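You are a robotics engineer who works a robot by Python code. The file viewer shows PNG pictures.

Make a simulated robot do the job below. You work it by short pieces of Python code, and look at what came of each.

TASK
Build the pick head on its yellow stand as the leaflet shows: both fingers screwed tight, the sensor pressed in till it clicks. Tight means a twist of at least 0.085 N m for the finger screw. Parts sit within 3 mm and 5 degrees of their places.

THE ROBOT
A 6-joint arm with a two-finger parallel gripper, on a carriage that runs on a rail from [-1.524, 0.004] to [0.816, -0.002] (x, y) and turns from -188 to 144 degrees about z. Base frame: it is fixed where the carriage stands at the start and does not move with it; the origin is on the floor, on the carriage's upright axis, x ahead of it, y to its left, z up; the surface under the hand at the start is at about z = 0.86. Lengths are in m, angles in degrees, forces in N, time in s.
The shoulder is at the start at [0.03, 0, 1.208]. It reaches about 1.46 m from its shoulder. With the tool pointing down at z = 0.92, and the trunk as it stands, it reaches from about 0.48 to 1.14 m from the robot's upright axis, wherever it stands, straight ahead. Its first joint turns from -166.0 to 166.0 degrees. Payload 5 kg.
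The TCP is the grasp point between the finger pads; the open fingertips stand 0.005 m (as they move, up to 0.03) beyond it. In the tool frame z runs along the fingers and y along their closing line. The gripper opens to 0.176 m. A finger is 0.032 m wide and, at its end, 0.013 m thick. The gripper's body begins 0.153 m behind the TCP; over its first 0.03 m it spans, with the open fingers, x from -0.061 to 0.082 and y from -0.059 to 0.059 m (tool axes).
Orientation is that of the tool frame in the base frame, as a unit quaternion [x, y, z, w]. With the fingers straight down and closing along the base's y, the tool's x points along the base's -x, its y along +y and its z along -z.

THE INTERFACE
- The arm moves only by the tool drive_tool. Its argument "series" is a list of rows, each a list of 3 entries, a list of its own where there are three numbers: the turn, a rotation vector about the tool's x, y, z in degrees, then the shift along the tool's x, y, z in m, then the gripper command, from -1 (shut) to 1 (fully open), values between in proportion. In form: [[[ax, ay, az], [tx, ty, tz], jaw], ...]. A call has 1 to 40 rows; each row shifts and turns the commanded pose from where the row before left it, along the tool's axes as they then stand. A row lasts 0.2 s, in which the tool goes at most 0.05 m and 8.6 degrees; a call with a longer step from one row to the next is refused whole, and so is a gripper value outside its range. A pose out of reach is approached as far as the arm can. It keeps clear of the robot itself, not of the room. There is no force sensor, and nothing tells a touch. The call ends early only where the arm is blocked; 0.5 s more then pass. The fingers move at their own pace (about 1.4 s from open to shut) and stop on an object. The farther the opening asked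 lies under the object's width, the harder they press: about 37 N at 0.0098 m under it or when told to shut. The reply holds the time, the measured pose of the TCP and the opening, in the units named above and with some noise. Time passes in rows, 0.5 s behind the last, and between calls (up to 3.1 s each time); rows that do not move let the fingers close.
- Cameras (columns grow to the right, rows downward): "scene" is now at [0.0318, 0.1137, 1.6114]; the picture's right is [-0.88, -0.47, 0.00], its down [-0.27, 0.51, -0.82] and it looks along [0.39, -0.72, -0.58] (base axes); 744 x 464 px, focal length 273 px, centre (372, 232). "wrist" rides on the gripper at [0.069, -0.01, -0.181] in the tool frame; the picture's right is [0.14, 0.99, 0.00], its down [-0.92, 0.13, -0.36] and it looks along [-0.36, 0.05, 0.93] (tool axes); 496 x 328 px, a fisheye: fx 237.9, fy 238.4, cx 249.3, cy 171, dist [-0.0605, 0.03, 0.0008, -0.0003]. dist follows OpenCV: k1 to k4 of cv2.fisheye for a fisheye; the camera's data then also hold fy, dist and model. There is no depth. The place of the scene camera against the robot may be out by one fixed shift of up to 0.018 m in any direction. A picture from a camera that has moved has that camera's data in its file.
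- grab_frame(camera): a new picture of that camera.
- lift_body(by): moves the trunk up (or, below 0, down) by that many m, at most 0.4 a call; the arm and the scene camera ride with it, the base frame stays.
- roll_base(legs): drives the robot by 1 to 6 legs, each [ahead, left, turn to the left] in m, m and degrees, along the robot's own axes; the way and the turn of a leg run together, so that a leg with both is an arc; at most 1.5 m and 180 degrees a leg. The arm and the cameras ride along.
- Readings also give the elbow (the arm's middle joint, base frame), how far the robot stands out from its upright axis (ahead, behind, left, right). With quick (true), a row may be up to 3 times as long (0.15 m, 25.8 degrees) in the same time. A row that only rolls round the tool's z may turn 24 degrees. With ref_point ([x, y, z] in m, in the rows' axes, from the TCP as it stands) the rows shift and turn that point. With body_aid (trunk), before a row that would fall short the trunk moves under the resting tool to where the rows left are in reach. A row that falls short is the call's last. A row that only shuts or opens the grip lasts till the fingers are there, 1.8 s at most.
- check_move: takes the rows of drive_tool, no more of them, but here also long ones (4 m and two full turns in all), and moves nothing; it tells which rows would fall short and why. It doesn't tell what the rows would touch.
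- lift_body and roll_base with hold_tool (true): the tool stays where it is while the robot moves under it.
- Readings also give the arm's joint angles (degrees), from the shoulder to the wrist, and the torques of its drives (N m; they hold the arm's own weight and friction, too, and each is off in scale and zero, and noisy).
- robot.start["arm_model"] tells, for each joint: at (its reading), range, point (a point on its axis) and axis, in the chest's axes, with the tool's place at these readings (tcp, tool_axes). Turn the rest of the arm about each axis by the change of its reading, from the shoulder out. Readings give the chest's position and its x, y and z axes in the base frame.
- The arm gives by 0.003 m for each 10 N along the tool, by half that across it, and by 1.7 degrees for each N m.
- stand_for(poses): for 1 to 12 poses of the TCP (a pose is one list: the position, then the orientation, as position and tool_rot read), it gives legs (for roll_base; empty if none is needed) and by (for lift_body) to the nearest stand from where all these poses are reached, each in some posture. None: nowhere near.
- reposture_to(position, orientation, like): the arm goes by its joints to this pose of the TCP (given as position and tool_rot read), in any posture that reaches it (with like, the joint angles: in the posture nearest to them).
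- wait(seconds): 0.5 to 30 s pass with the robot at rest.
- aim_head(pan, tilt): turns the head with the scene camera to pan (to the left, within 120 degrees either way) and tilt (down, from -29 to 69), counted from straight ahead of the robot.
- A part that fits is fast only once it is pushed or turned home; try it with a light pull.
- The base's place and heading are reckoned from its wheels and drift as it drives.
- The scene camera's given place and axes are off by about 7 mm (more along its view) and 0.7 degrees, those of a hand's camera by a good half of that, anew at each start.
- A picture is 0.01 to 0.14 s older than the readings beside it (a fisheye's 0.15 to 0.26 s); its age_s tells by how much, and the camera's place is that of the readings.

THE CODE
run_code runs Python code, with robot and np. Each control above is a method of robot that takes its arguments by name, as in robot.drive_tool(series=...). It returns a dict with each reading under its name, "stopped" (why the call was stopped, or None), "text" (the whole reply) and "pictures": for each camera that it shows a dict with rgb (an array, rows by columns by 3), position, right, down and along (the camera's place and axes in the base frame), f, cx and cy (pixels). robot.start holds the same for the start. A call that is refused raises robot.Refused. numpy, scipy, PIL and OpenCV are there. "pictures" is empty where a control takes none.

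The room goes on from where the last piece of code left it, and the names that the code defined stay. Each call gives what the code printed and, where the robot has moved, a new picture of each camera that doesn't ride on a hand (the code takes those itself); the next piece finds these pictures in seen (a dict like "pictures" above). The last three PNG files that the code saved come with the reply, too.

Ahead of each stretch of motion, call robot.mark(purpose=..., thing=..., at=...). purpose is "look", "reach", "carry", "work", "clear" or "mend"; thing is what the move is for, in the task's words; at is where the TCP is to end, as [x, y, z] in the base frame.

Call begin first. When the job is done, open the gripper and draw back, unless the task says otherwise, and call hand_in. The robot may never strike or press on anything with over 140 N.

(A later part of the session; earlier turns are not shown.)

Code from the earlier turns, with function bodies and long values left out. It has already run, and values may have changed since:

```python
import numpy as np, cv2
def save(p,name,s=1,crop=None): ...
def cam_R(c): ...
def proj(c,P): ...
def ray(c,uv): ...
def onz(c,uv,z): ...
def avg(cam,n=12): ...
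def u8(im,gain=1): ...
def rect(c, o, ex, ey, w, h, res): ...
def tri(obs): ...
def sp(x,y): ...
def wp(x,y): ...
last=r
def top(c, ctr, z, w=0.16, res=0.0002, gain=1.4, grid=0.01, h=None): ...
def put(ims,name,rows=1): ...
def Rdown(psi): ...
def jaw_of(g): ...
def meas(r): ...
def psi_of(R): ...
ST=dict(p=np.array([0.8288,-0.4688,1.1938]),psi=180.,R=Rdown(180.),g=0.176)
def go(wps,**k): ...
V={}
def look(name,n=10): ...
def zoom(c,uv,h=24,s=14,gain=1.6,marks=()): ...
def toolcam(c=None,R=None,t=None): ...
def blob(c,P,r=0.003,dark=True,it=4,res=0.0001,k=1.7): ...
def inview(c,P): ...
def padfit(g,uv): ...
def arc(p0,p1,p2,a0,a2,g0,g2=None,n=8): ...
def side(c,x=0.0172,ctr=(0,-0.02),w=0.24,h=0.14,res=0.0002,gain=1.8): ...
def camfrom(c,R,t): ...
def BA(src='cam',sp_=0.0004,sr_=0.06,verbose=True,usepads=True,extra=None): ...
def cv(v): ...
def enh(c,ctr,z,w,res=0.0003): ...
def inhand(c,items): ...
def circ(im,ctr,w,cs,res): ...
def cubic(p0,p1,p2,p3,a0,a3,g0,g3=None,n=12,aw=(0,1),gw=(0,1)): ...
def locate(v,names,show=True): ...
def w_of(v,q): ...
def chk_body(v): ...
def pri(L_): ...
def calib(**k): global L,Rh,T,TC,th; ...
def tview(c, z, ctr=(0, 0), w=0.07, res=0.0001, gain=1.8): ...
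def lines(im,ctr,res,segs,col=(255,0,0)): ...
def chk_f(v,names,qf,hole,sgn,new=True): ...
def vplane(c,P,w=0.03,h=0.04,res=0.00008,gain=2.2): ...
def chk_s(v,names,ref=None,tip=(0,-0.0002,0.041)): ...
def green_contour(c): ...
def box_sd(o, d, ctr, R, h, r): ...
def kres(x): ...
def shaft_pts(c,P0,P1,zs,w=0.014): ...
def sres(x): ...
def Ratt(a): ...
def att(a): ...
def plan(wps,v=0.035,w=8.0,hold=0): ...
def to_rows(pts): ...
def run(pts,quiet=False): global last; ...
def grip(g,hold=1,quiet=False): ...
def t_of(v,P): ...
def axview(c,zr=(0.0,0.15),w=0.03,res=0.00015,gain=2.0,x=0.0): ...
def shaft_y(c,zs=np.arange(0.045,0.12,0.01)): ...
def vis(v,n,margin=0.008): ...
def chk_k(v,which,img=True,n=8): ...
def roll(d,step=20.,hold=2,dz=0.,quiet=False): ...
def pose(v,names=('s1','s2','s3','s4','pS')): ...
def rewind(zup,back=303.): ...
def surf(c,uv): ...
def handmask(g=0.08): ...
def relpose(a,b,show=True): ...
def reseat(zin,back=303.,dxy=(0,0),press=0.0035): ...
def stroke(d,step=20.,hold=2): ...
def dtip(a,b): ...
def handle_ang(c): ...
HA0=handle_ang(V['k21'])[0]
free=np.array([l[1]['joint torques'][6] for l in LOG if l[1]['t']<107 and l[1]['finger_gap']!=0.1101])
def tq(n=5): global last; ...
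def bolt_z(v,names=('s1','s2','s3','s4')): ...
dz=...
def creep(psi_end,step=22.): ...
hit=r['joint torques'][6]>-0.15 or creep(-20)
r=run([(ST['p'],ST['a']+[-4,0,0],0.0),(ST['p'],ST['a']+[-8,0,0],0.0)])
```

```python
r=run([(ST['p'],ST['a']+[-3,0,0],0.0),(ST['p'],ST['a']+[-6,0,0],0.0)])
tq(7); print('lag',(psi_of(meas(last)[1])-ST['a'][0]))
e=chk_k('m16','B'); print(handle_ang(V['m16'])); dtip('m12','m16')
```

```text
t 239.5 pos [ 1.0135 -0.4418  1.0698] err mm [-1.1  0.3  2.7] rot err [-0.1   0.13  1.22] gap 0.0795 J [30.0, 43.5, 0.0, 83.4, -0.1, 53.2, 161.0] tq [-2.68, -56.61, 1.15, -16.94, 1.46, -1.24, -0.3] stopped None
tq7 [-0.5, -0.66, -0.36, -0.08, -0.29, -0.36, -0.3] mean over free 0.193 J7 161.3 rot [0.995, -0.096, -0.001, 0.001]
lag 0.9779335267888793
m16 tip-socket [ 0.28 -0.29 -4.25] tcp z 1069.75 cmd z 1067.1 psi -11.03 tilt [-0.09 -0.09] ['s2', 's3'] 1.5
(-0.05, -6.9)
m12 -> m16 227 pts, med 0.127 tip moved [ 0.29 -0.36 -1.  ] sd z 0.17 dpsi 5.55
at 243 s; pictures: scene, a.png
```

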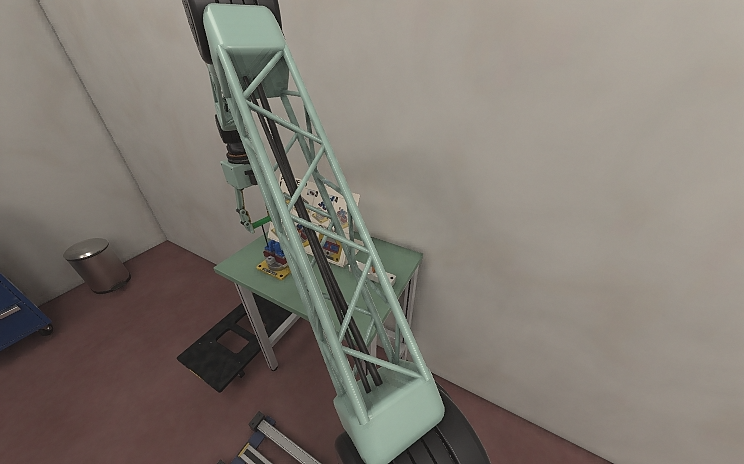

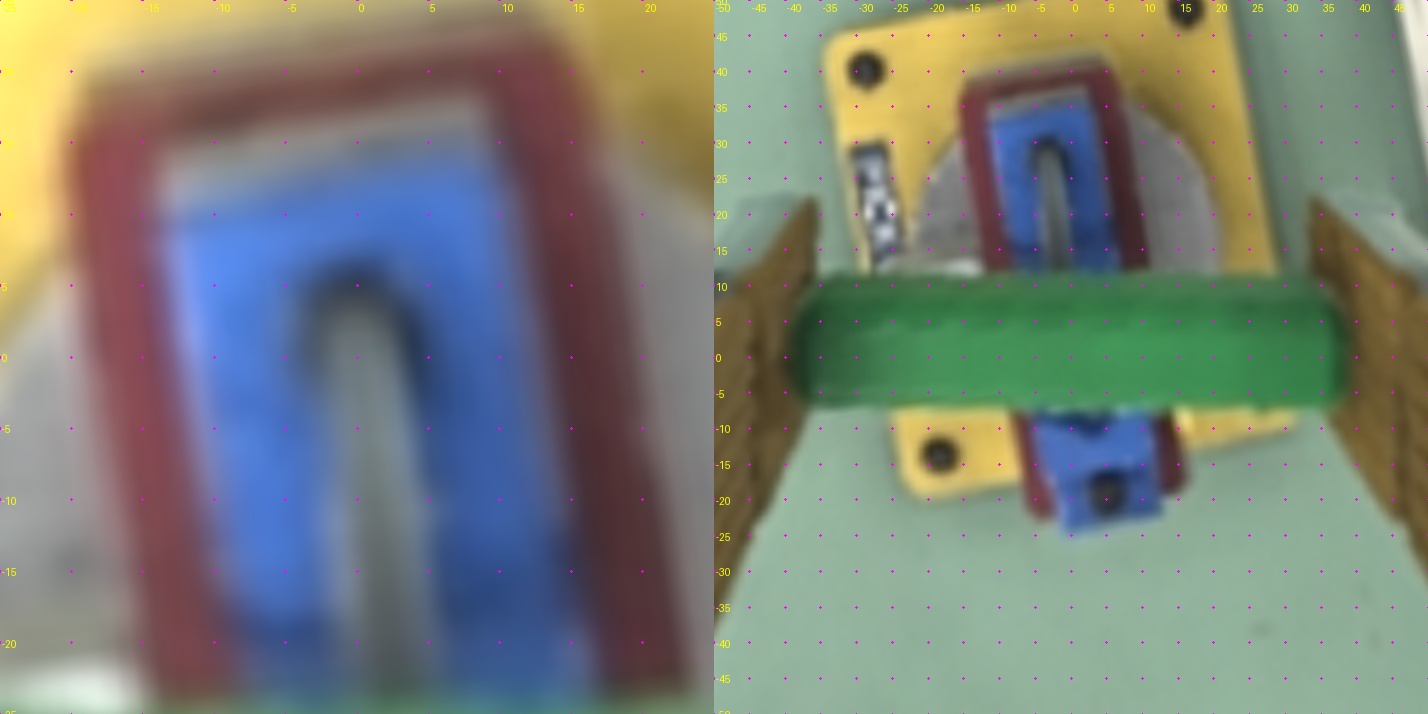

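```python
robot.mark(purpose='carry',thing='hex key back to its hole in the rack',at=[0.554,-0.5693,0.9835])
a0=ST['a']+[1.5,0,0]; p0=np.r_[ST['p'][:2],1.078]; p1=np.r_[p0[:2],1.105]
p3=np.array([0.5535,-0.5693,1.034]); p2=np.r_[p3[:2],1.065]; aH=np.array([179.7,0,0])
wps=[(ST['p']+[0,0,0.002],a0,0.0,0.003),(p0,a0,0.0,0.006),(p1,a0+[8,0,0],0.0,0.02)]+cubic(p1,p1+[0,0,0.05],p2+[0,0,0.08],p2,a0+[8,0,0],aH,0.0,n=24)+[(p3,aH,0.0,0.018)]
pts=plan(wps,v=0.04,w=8.4,hold=2); print(len(pts),robot.check_move(series=to_rows(pts))['text'])
print(np.array([np.r_[p,a[0]] for p,a,g in pts]).round(3)[::3])
r=run(pts)
c=look('h1'); save(u8(c['rgb'],1.4),'w.png',3)
T['h1']=(c['tR'],c['tp'],np.zeros(6)); locate('h1',['r0','r1','t1'])
put([tview(c,c['tp'][2]-0.890,w=0.07,ctr=(0.005,0),gain=1.4),tview(V['k4'],V['k4']['tp'][2]-0.890,w=0.07,ctr=(0.005,0),gain=1.4)],'a.png')
print(shaft_y(c))
```

```text
31 every row is in reach
[[  1.015  -0.442   1.068 -11.441]
 [  1.015  -0.442   1.095  -5.534]
 [  0.966  -0.455   1.128  18.323]
 [  0.899  -0.474   1.134  43.447]
 [  0.832  -0.493   1.135  68.571]
 [  0.765  -0.511   1.132  93.695]
 [  0.698  -0.53    1.126 118.82 ]
 [  0.631  -0.548   1.113 143.944]
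 [  0.569  -0.565   1.088 169.068]
 [  0.554  -0.569   1.038 179.7  ]
 [  0.554  -0.569   1.034 179.7  ]]
t 249.3 pos [ 0.5562 -0.5711  1.0343] err mm [ 2.7 -1.8  0.3] rot err [ 0.23 -0.12  0.07] gap 0.0795 J [62.1, 30.2, 0.0, 118.7, 0.3, 31.2, -62.1] tq [-1.03, -45.54, 0.61, -11.26, 0.37, -0.89, -0.43] stopped None
   r0 [252.2 114.5] [ 1.12 -0.41  0.  ] 5.73
   r1 [237.7 221.7] [ 0.95 -0.61  0.  ] 5.47
   t1 [310.2 216.3] [-1.53  1.08  0.  ] 1.72
[(45, -0.03, 4.6), (55, -0.01, 4.8), (65, 0.01, 4.8), (75, 0.12, 4.7), (85, 0.19, 4.6), (95, 0.26, 4.6), (105, 0.27, 4.8), (115, 0.14, 4.8)]
at 249 s; pictures: scene, w.png, a.png
```

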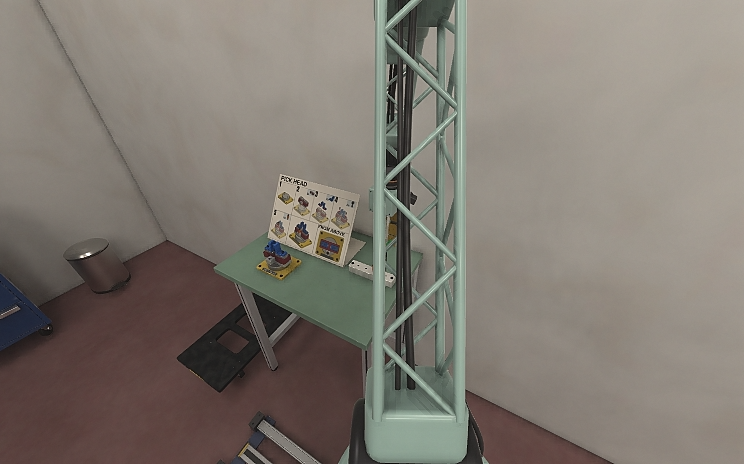

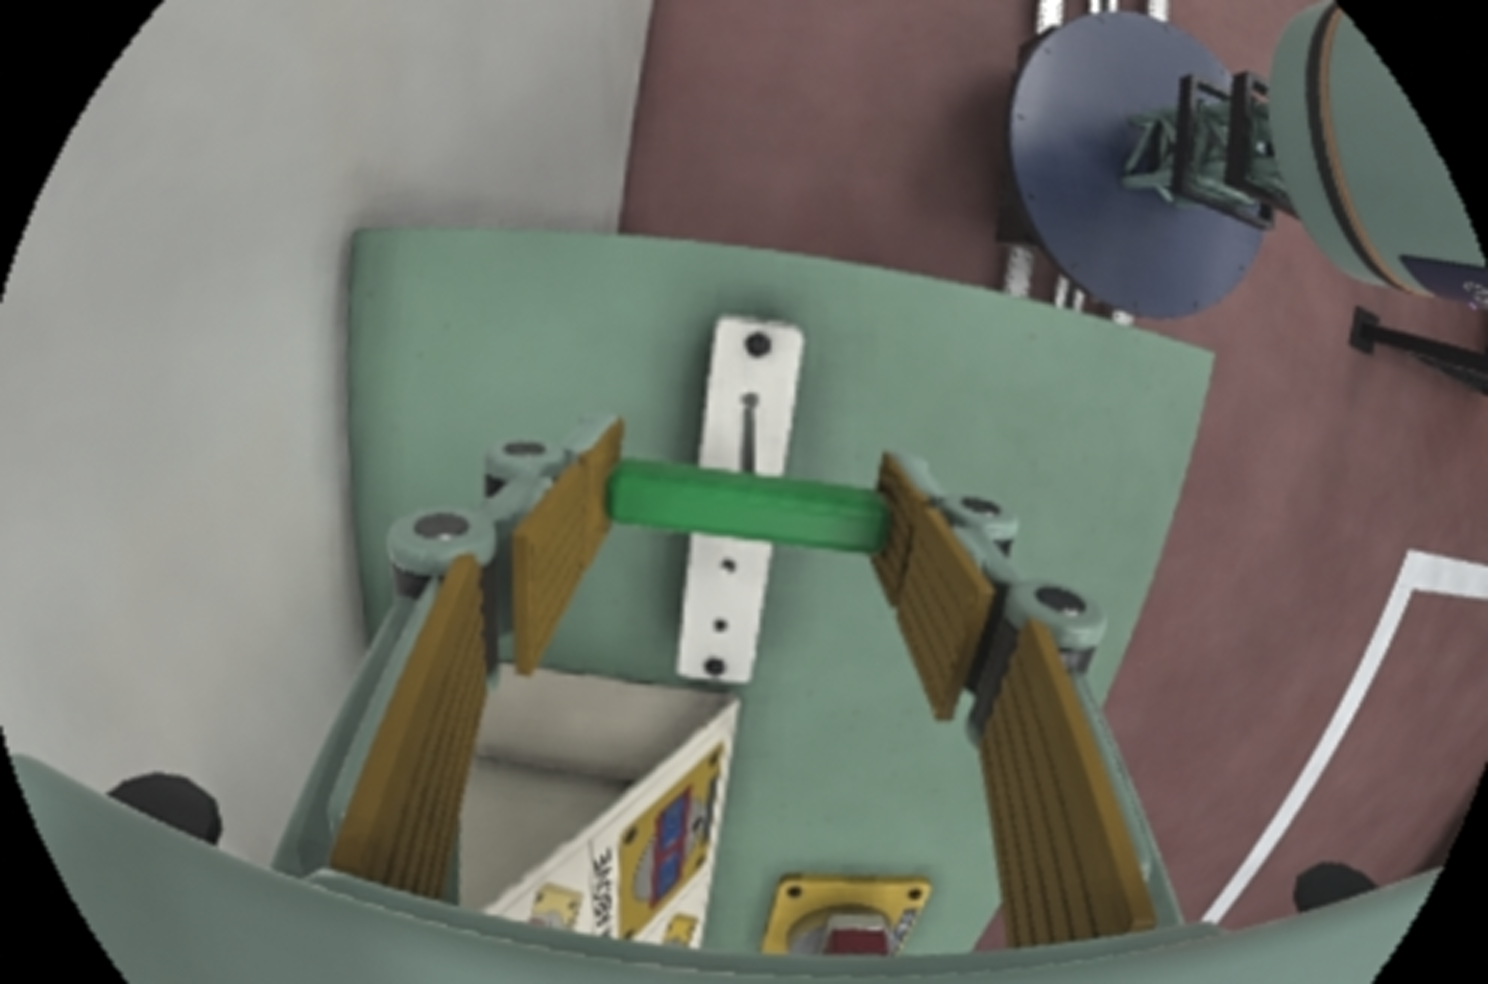

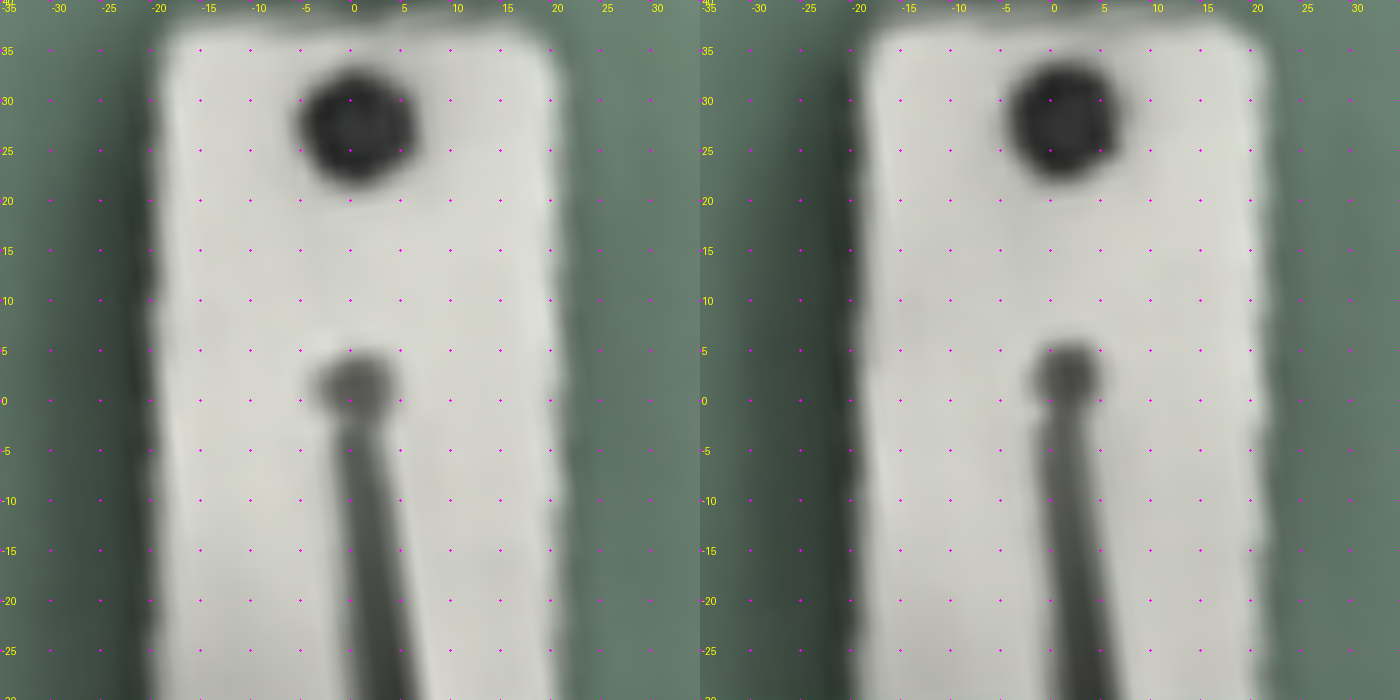

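```python
c=look('h2',6)
put([u8(c['rgb'],1.4)],'w.png',1)
save(u8(c['rgb'],1.4),'w.png',3)
put([tview(c,0.1225,w=0.04,res=0.00008),tview(c,1.034-0.890,w=0.04,res=0.00008)],'a.png',1)
print(c['tp'],c['gap'])
```

```text
[ 0.5562 -0.5711  1.0343] 0.0795
at 249 s; pictures: w.png, a.png
```

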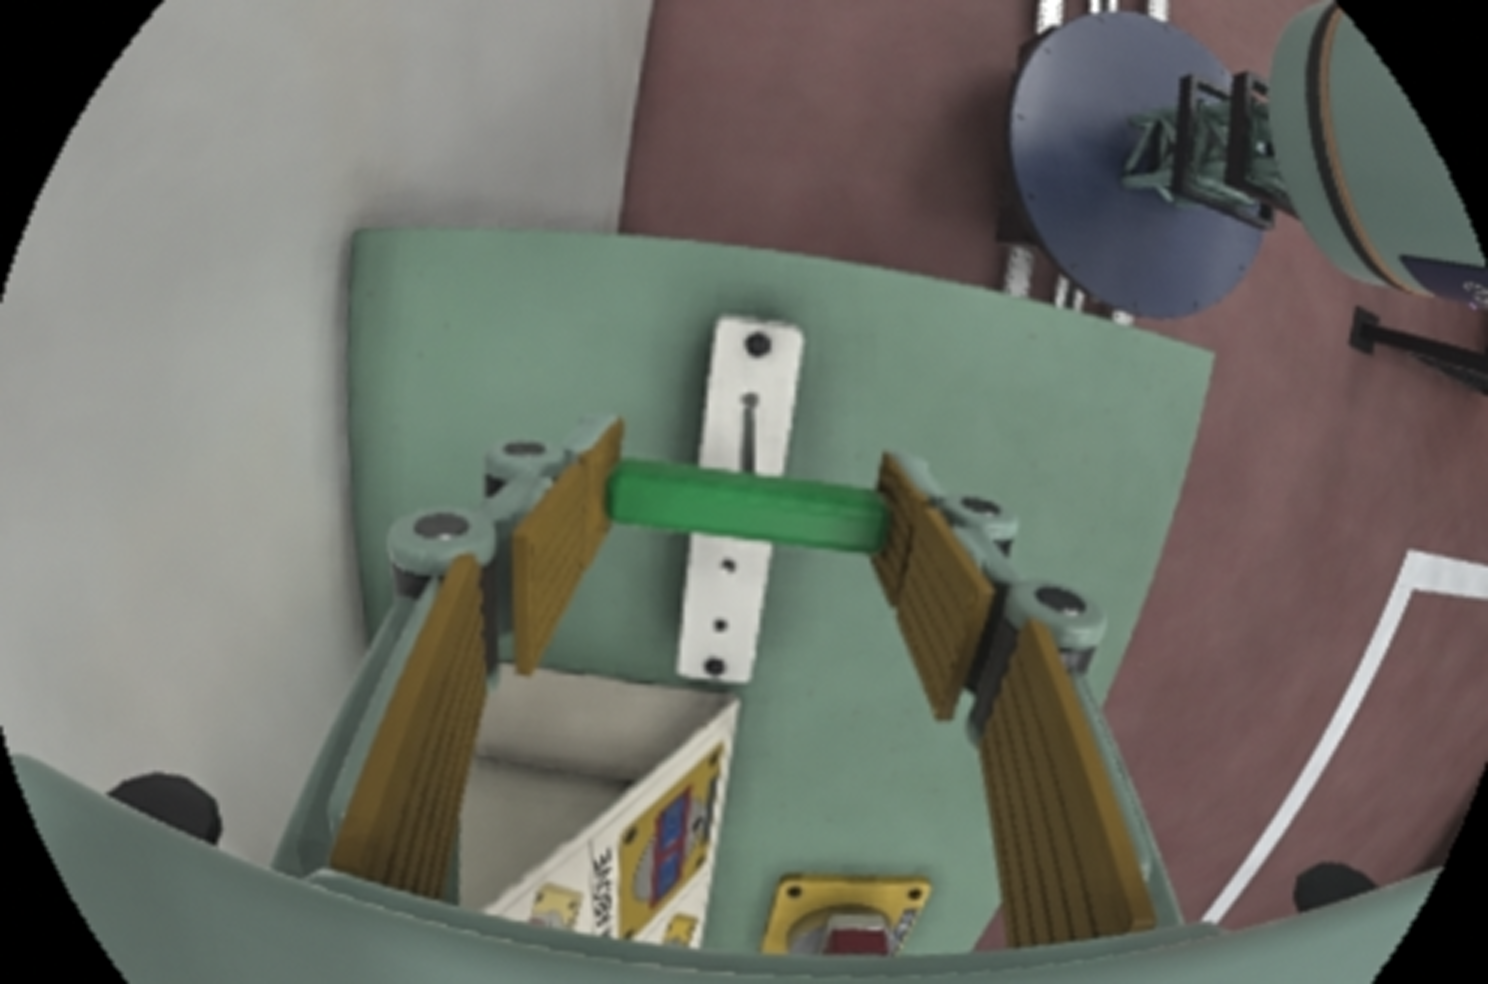

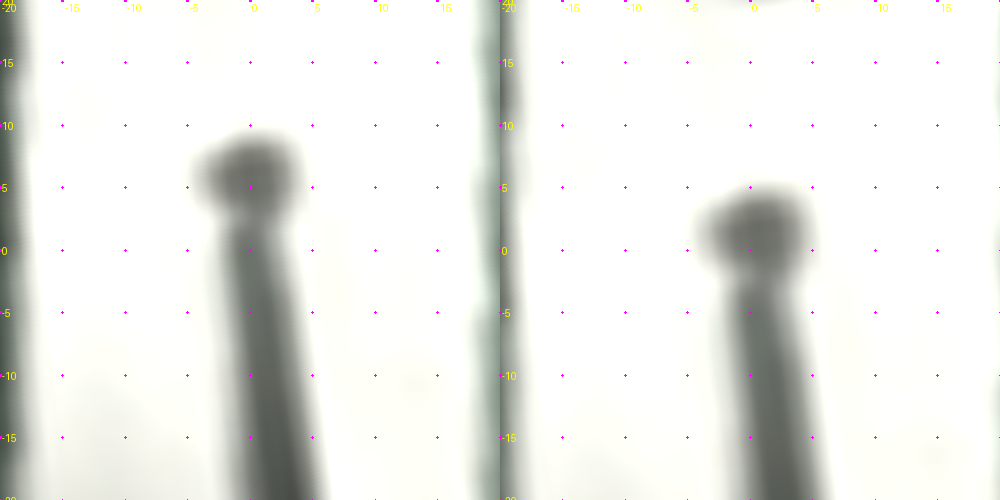

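```python
robot.mark(purpose="carry", thing="key", at=[0.5528,-0.5691,0.9835])
r=go([((0.5528,-0.5691,1.022),179.7,0.0,0.008),((0.5528,-0.5691,1.005),179.7,0.0,0.005)],hold=2)
c=look('h3',6)
save(u8(c['rgb'],1.4),'w.png',3)
put([tview(c,0.1225,w=0.04,res=0.00008),tview(c,1.005-0.890,w=0.04,res=0.00008)],'a.png',1)
```

```text
t 251.2 pos [ 0.555  -0.5709  1.0055] err mm [ 2.2 -1.8  0.5] rot err [ 0.23 -0.    0.07] gap 0.0795 J [62.1, 32.4, 0.0, 119.6, 0.2, 28.2, -62.0] tq [-3.17, -47.11, 2.1, -11.67, 0.66, -1.25, -0.65] stopped None
at 251 s; pictures: scene, w.png, a.png
```

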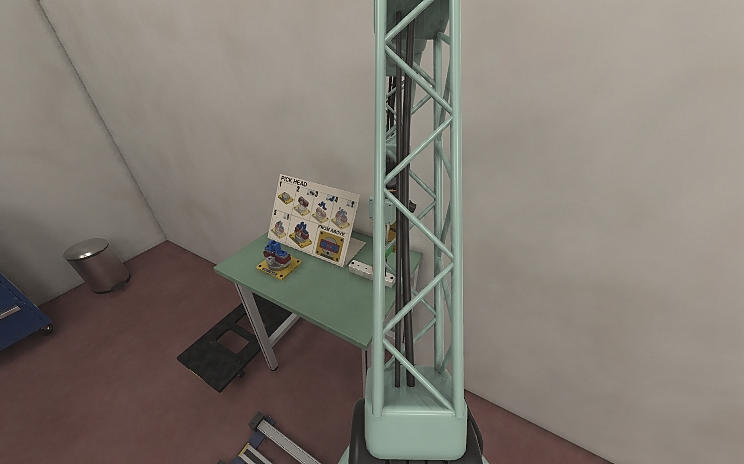

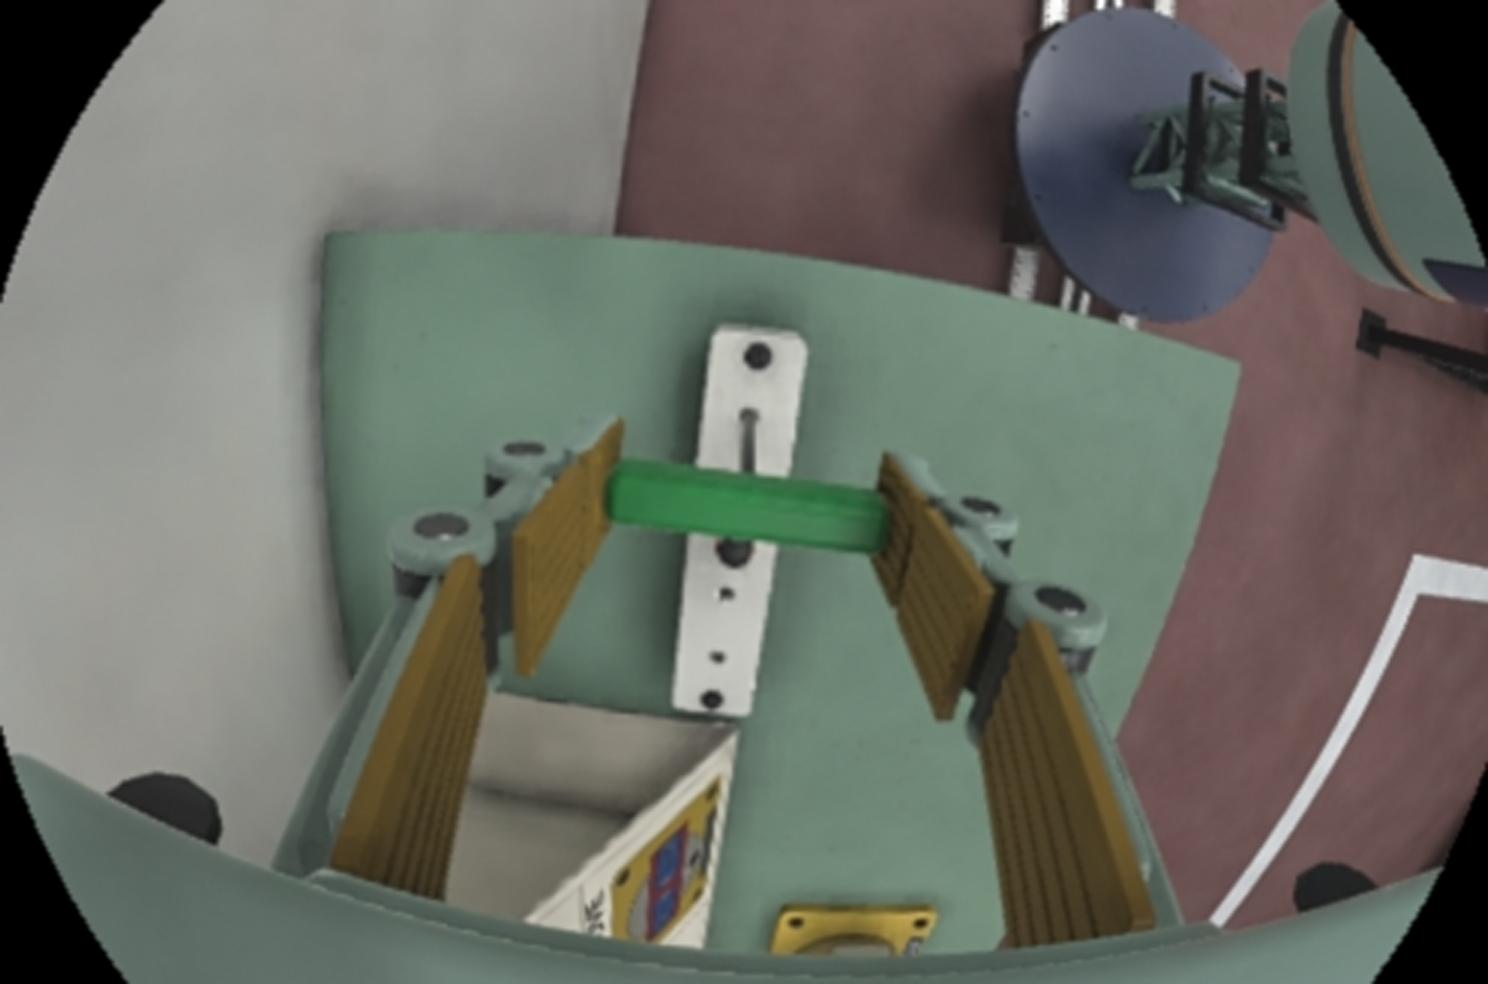

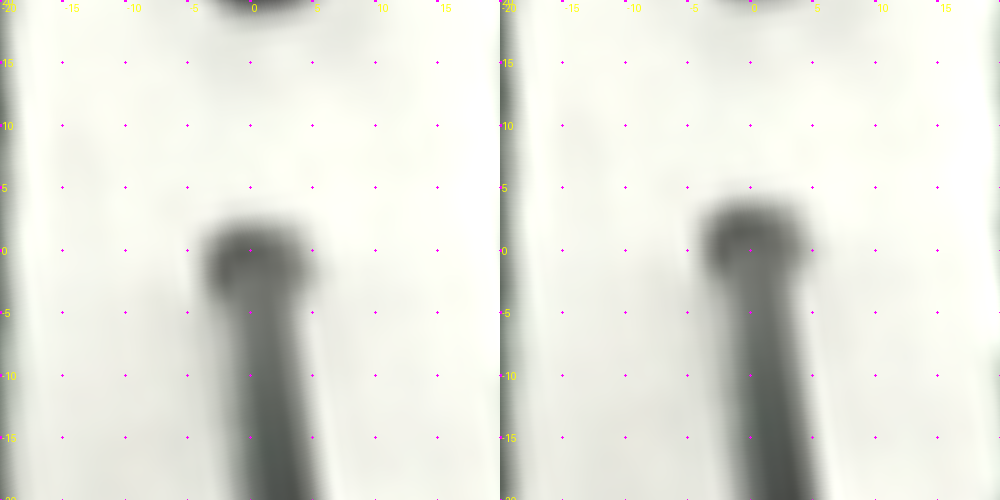

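```python
r=go([((0.5528,-0.5691,0.988),179.7,0.0,0.008),((0.5528,-0.5691,0.9835),179.7,0.0,0.003)],hold=1)
c=look('h4',6)
save(u8(c['rgb'],1.4),'w0.png',3)
```

```text
t 252.7 pos [ 0.5546 -0.5706  0.9848] err mm [ 1.8 -1.5  1.3] rot err [0.11 0.11 0.07] gap 0.0795 J [62.0, 34.1, 0.0, 120.0, 0.0, 26.2, -61.8] tq [-1.43, -47.98, 2.83, -11.16, 0.94, -1.93, -0.73] stopped None
at 253 s; pictures: scene, w0.png
```

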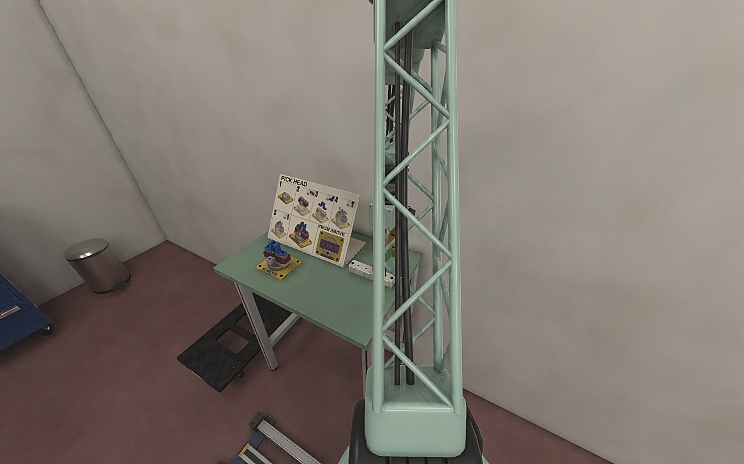

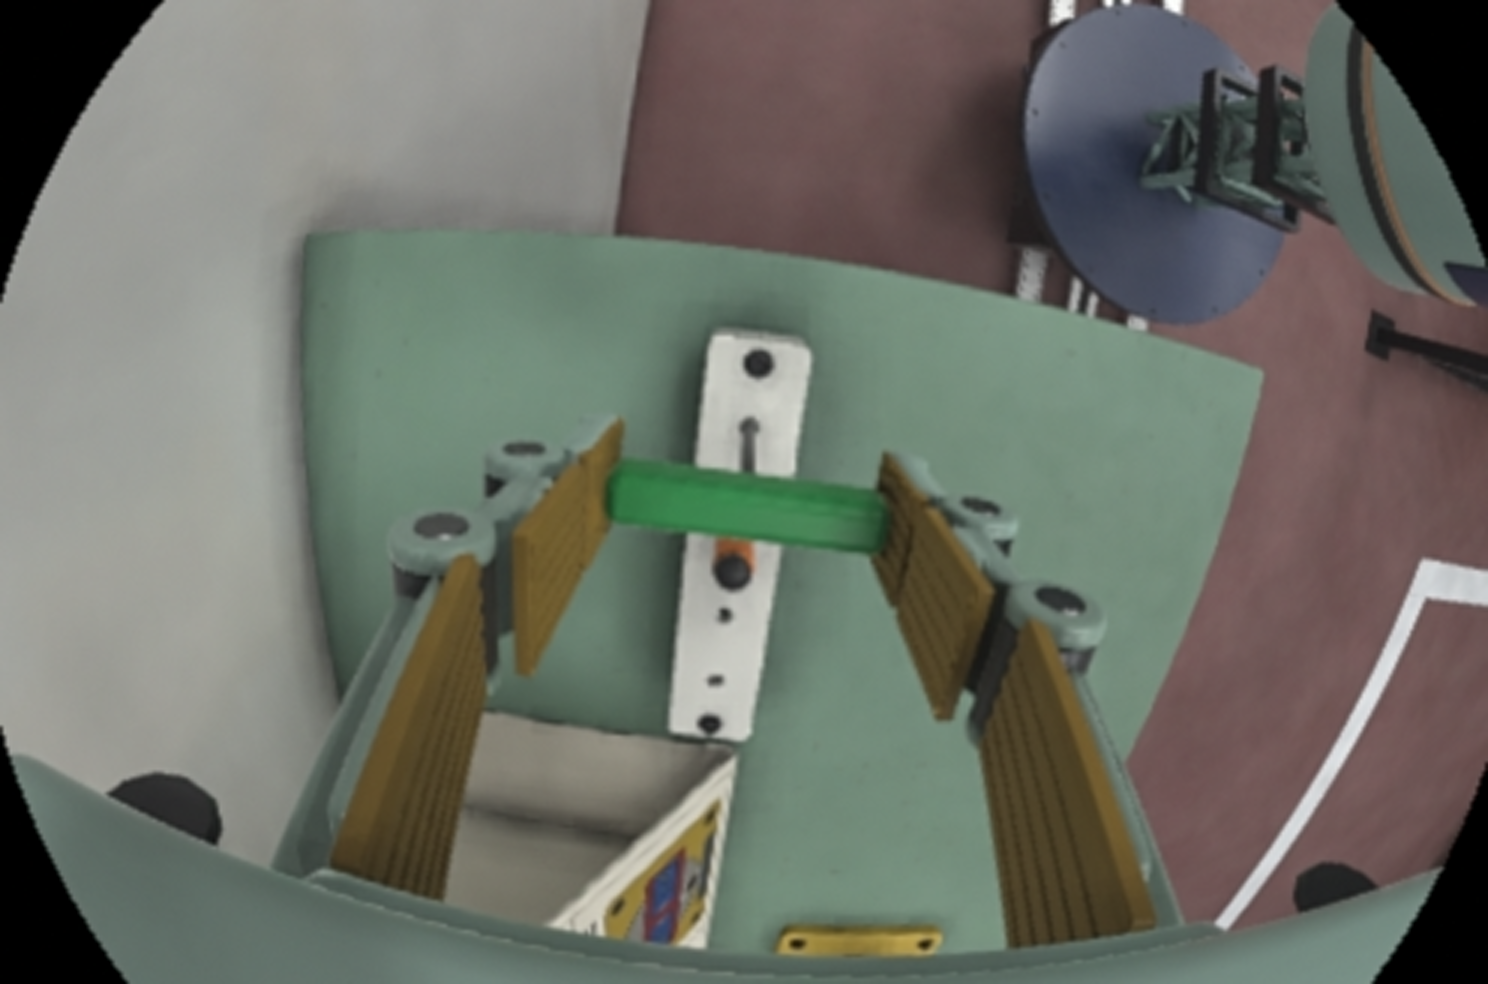

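```python
for k,c in list(V.items())[:45]:
    try: print(k,np.round(c['tp'],3),round(psi_of(c['tR'])),c.get('gap'),k in T,end=' | ')
    except Exception as e: print(k,'?',end=' | ')
import os,glob
print(sorted(glob.glob('*.png')))
```

```text
W0 [ 0.609 -0.469  1.194] -180 None True | W1 [ 0.829 -0.469  1.194] -180 None True | b1 [ 0.76  -0.468  0.985] 164 0.1273 True | b2 [ 0.759 -0.467  0.892] 164 0.1273 True | b3 [ 0.76  -0.467  0.892] 164 0.11 True | b4 [ 0.978 -0.431  1.01 ] -90 0.0897 True | b5 [ 0.78  -0.46   0.956] -175 0.1302 True | b6 [ 0.781 -0.46   0.888] -175 0.1101 False | b7 [ 0.782 -0.46   0.901] -175 0.1101 True | b8 [ 0.976 -0.442  0.936] -91 0.1101 True | b9 [ 0.975 -0.439  0.931] -90 0.1101 True | b10 [ 0.974 -0.44   0.918] -90 0.1101 True | b11 [ 0.975 -0.44   0.917] -90 0.1101 True | b12 [ 0.973 -0.44   0.922] -90 0.1101 True | b13 [ 0.974 -0.44   0.918] -90 0.1101 True | b14 [ 0.973 -0.44   0.917] -90 0.1275 True | f1 [ 0.839 -0.364  0.946] 156 0.0459 True | f1b [ 0.838 -0.364  0.898] 154 0.0462 True | f1c [ 0.836 -0.365  0.897] 154 0.0241 True | f1d [ 0.952 -0.44   0.987] 180 0.0241 True | f1e [ 0.952 -0.443  0.983] 179 0.0241 True | f1f [ 0.95  -0.441  0.973] 179 0.0241 True | f1g [ 0.951 -0.441  0.972] 180 0.0458 False | f2 [ 0.549 -0.404  0.946] -29 0.0458 True | f2b [ 0.548 -0.404  0.897] -28 0.0458 False | f2c [ 0.548 -0.404  0.897] -29 0.0239 True | f2d [ 0.999 -0.44   0.984] 0 0.0239 True | f2e [ 0.998 -0.441  0.982] -1 0.0239 True | f2f [ 0.998 -0.441  0.973] -1 0.0239 True | f2g [ 0.998 -0.441  0.973] -1 0.0393 False | s1a [ 0.676 -0.57   0.952] 0 0.0226 True | s1b [ 0.676 -0.569  0.924] 0 0.0226 False | s1c [ 0.676 -0.569  0.924] 0 0.0097 False | s1d [ 0.673 -0.571  0.943] 0 0.0097 True | s1e [ 1.014 -0.441  1.003] 0 0.0097 True | s1f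 [ 1.014 -0.44   0.985] 0 0.0097 True | s1g [ 1.015 -0.443  0.975] 0 0.0097 True | s1h [ 1.014 -0.441  0.974] 0 0.0214 True | s2a [ 0.639 -0.569  0.944] -180 0.0214 True | s2b [ 0.638 -0.57   0.925] -180 0.0214 False | s2c [ 0.638 -0.57   0.925] -180 0.0098 True | s2d [ 0.936 -0.44   1.003] -180 0.0098 True | s2e [ 0.934 -0.441  0.987] -180 0.0098 True | s2f [ 0.934 -0.44   0.976] -180 0.0098 True | s2g [ 0.936 -0.44   0.976] 180 0.0216 True | ['a.png', 'b.png', 'c.png', 'l.png', 's.png', 'w.png', 'w0.png']
at 253 s; pictures: none, as the robot has not moved
```

```python
up=np.array([0,-0.147,0.26]); up/=np.linalg.norm(up)
o=np.array([0.95,-0.553,0.86])+up*0.15
ims=[u8(rect(cv(v),o,[-1,0,0],-up,0.46,0.32,0.0006),1.4) for v in ('W1','k10','k11','m9')]
put(ims,'a.png',2)
pS0=np.array([0.602,-0.5698,0.91])
ims=[]
for v in ('s2a','s2b','s1a','s1b','h4','f2'):
    try: ims.append(vplane(cv(v),pS0,w=0.04,h=0.06,res=0.00015,gain=1.6))
    except Exception as e: print(v,e)
put(ims,'b.png',1)
```

```text
at 253 s; pictures: a.png, b.png
```

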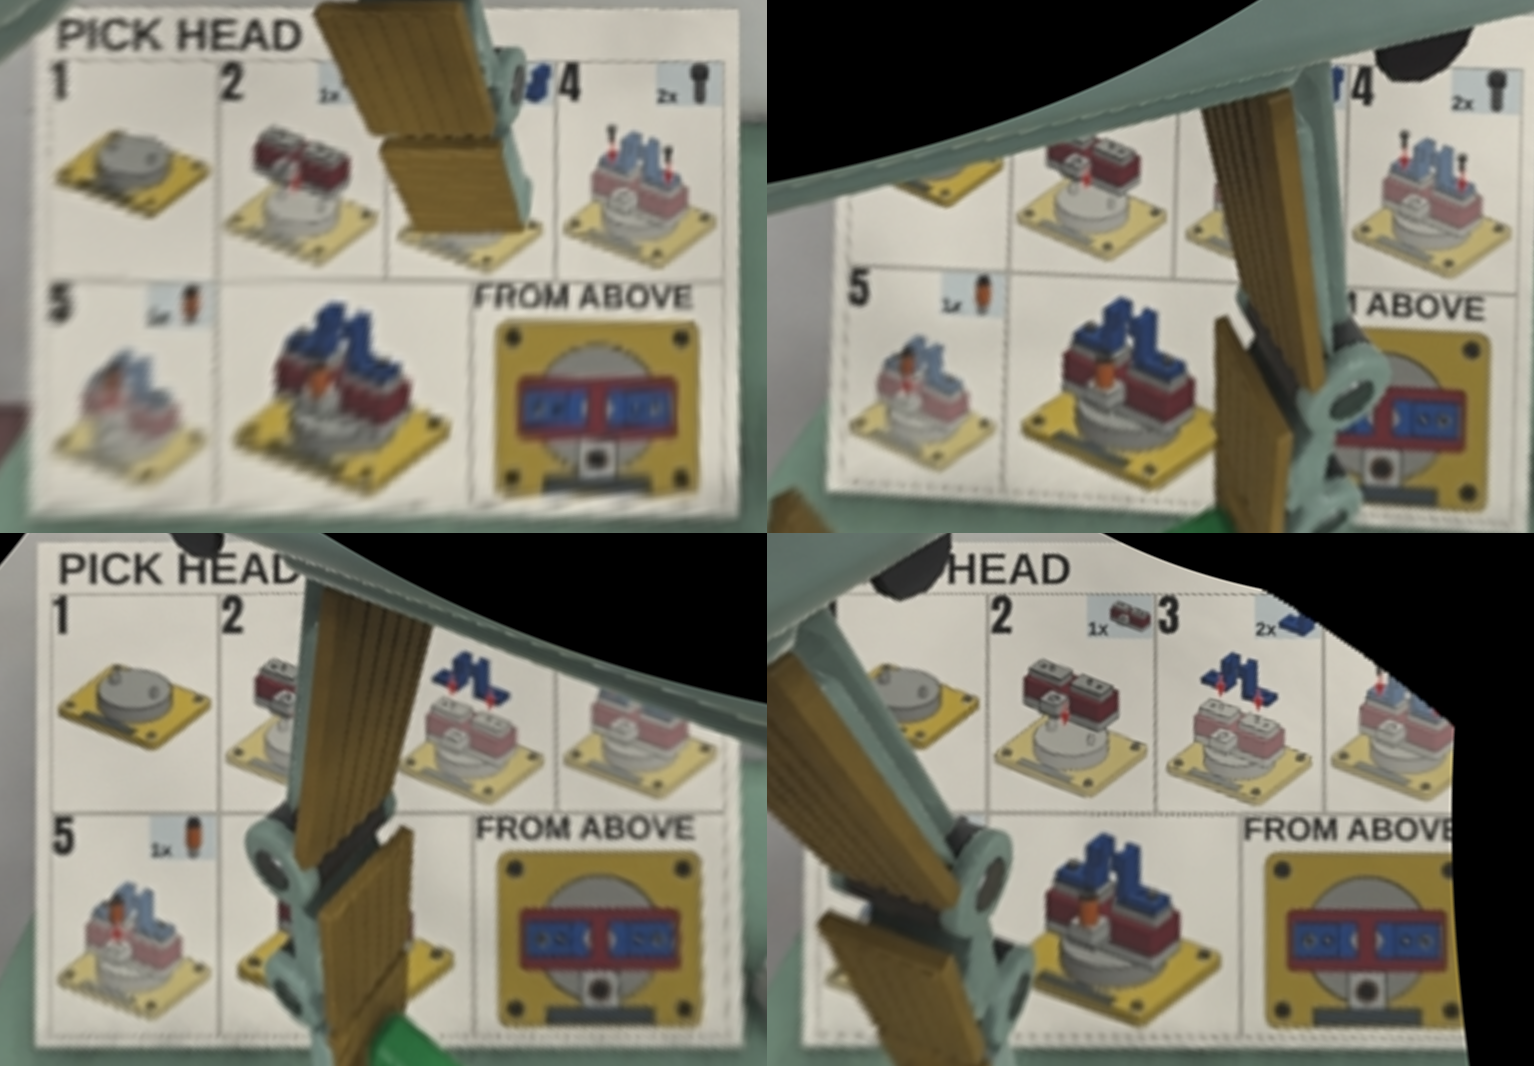

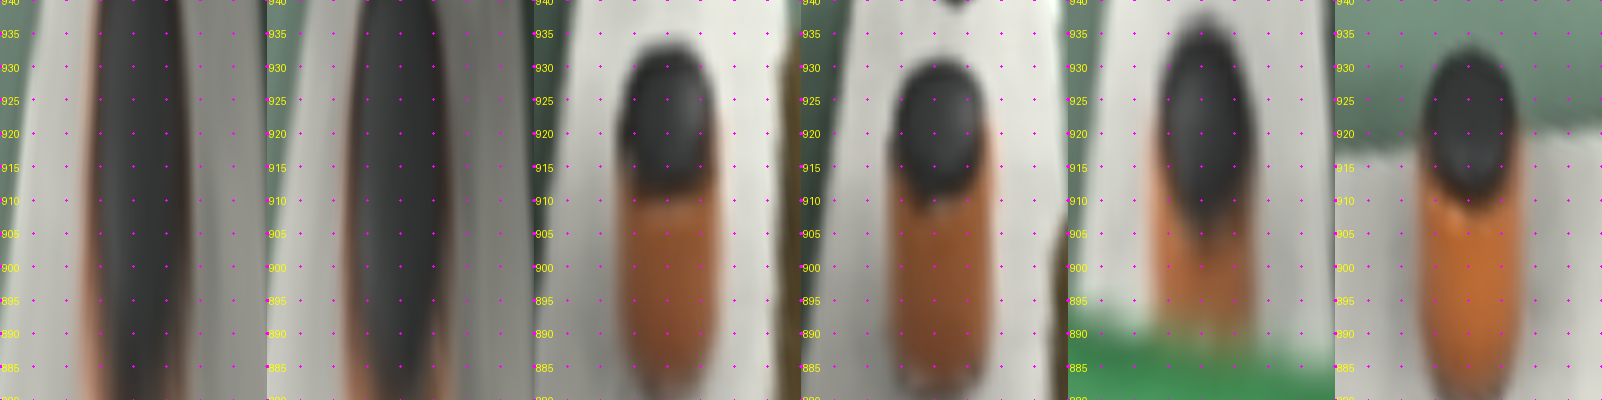

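```python
def lf(v,u,vv,w=0.06,res=0.00012):
    P=o+np.array([-1,0,0])*(u-383)*0.0006-up*(vv-266)*0.0006
    return u8(rect(cv(v),P,[-1,0,0],-up,w,w,res),1.5)
put([lf('k11',192,304),lf('k10',214,294),lf('k15',214,294),lf('k11',118,392),lf('k10',338,375),lf('m9',323,378)],'a.png',2)
ims=[top(cv(v),L['pS'][:2],0.9243,w=0.05,res=0.0001,grid=0.005,gain=1.5) for v in ('k10','k11','m9','f1e','s2e','f2e')]
put(ims,'b.png',2)
```

```text
at 253 s; pictures: a.png, b.png
```

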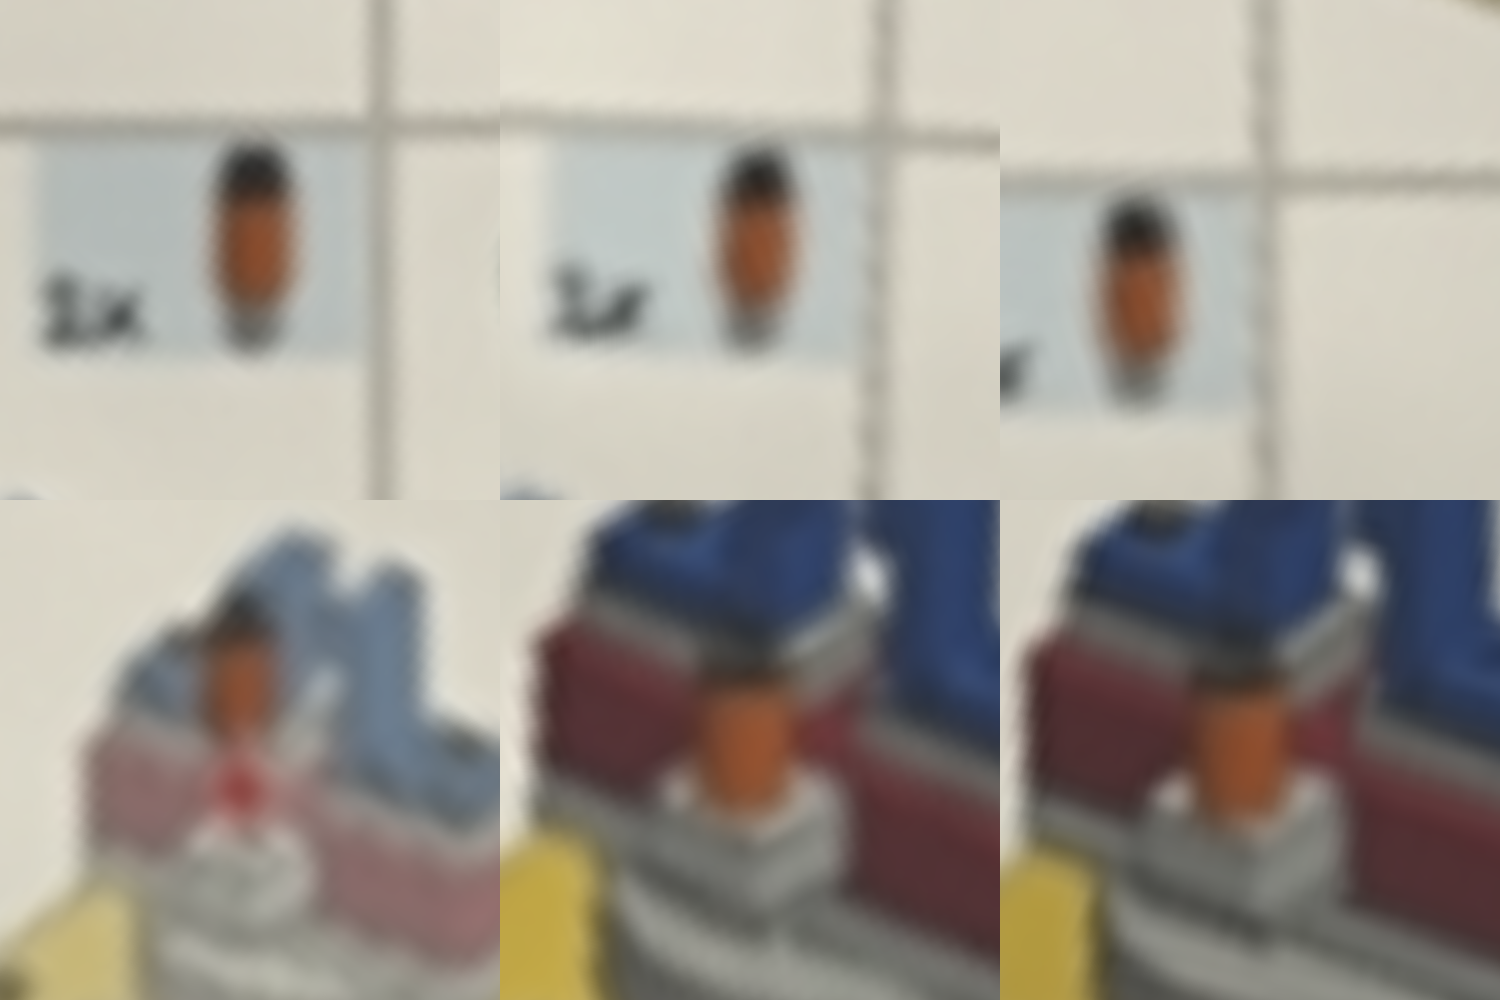

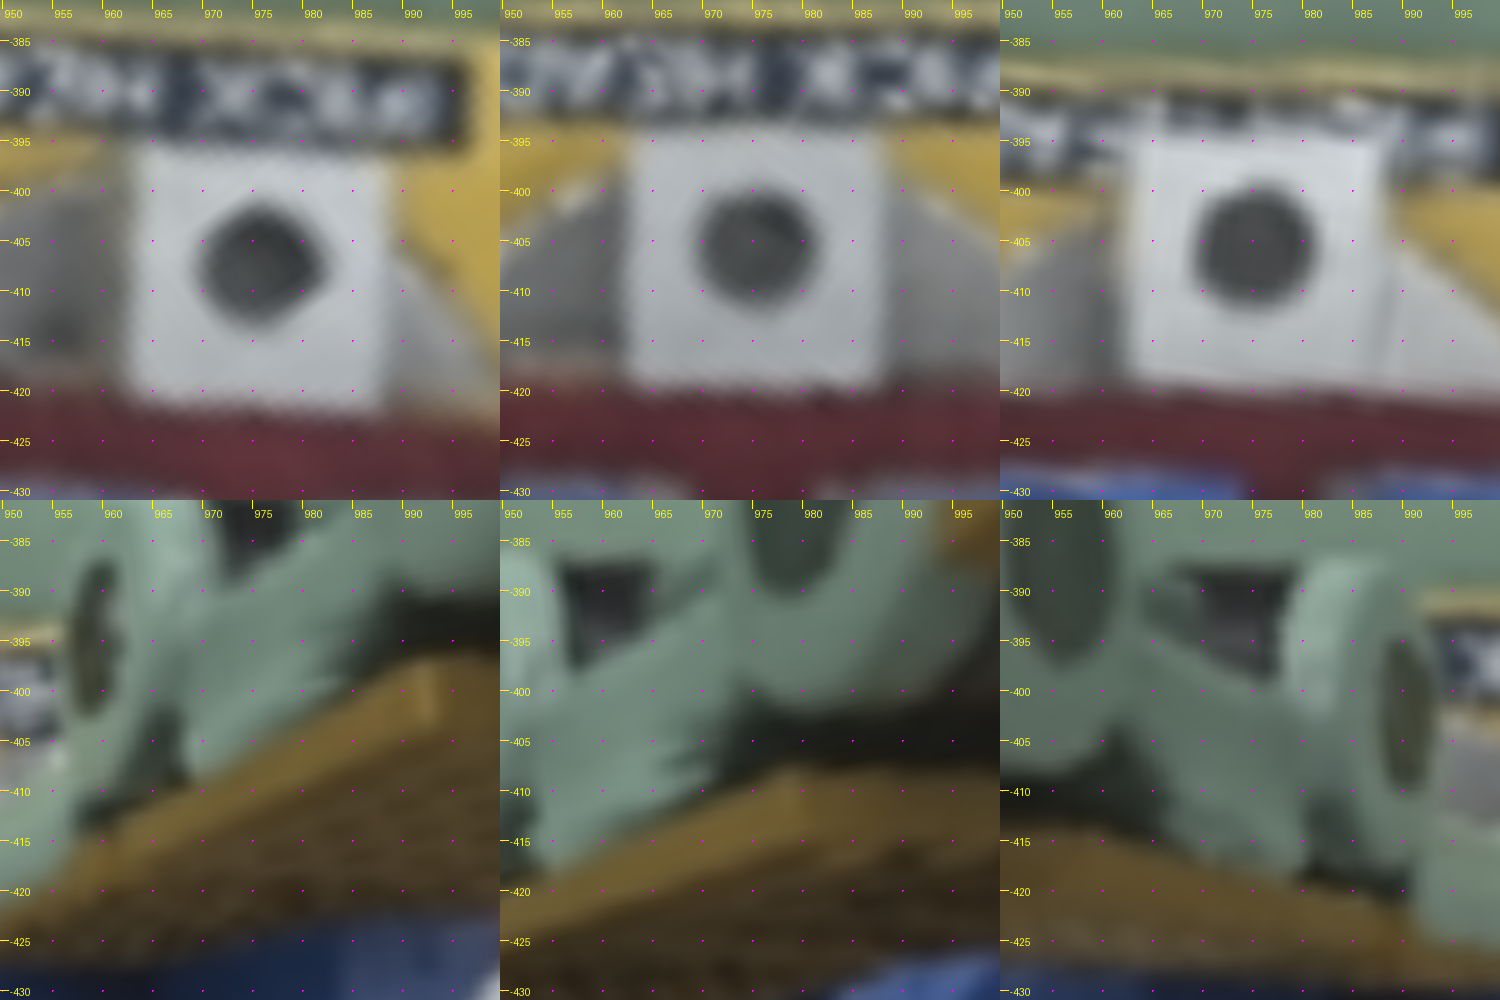

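```python
robot.mark(purpose="clear", thing="key", at=[0.5528,-0.5691,0.9835])
r=grip(0.100,hold=1)
c=look('h5',6)
save(u8(c['rgb'],1.4),'w.png',3)
```

```text
t 253.7 pos [ 0.5548 -0.571   0.9847] err mm [ 2.  -1.9  1.2] rot err [0.   0.11 0.07] gap 0.1002 J [62.0, 34.1, 0.0, 120.0, 0.0, 26.1, -61.8] tq [-1.37, -47.14, 1.77, -10.46, 0.64, -0.74, -0.5] stopped None
at 254 s; pictures: scene, w.png
```

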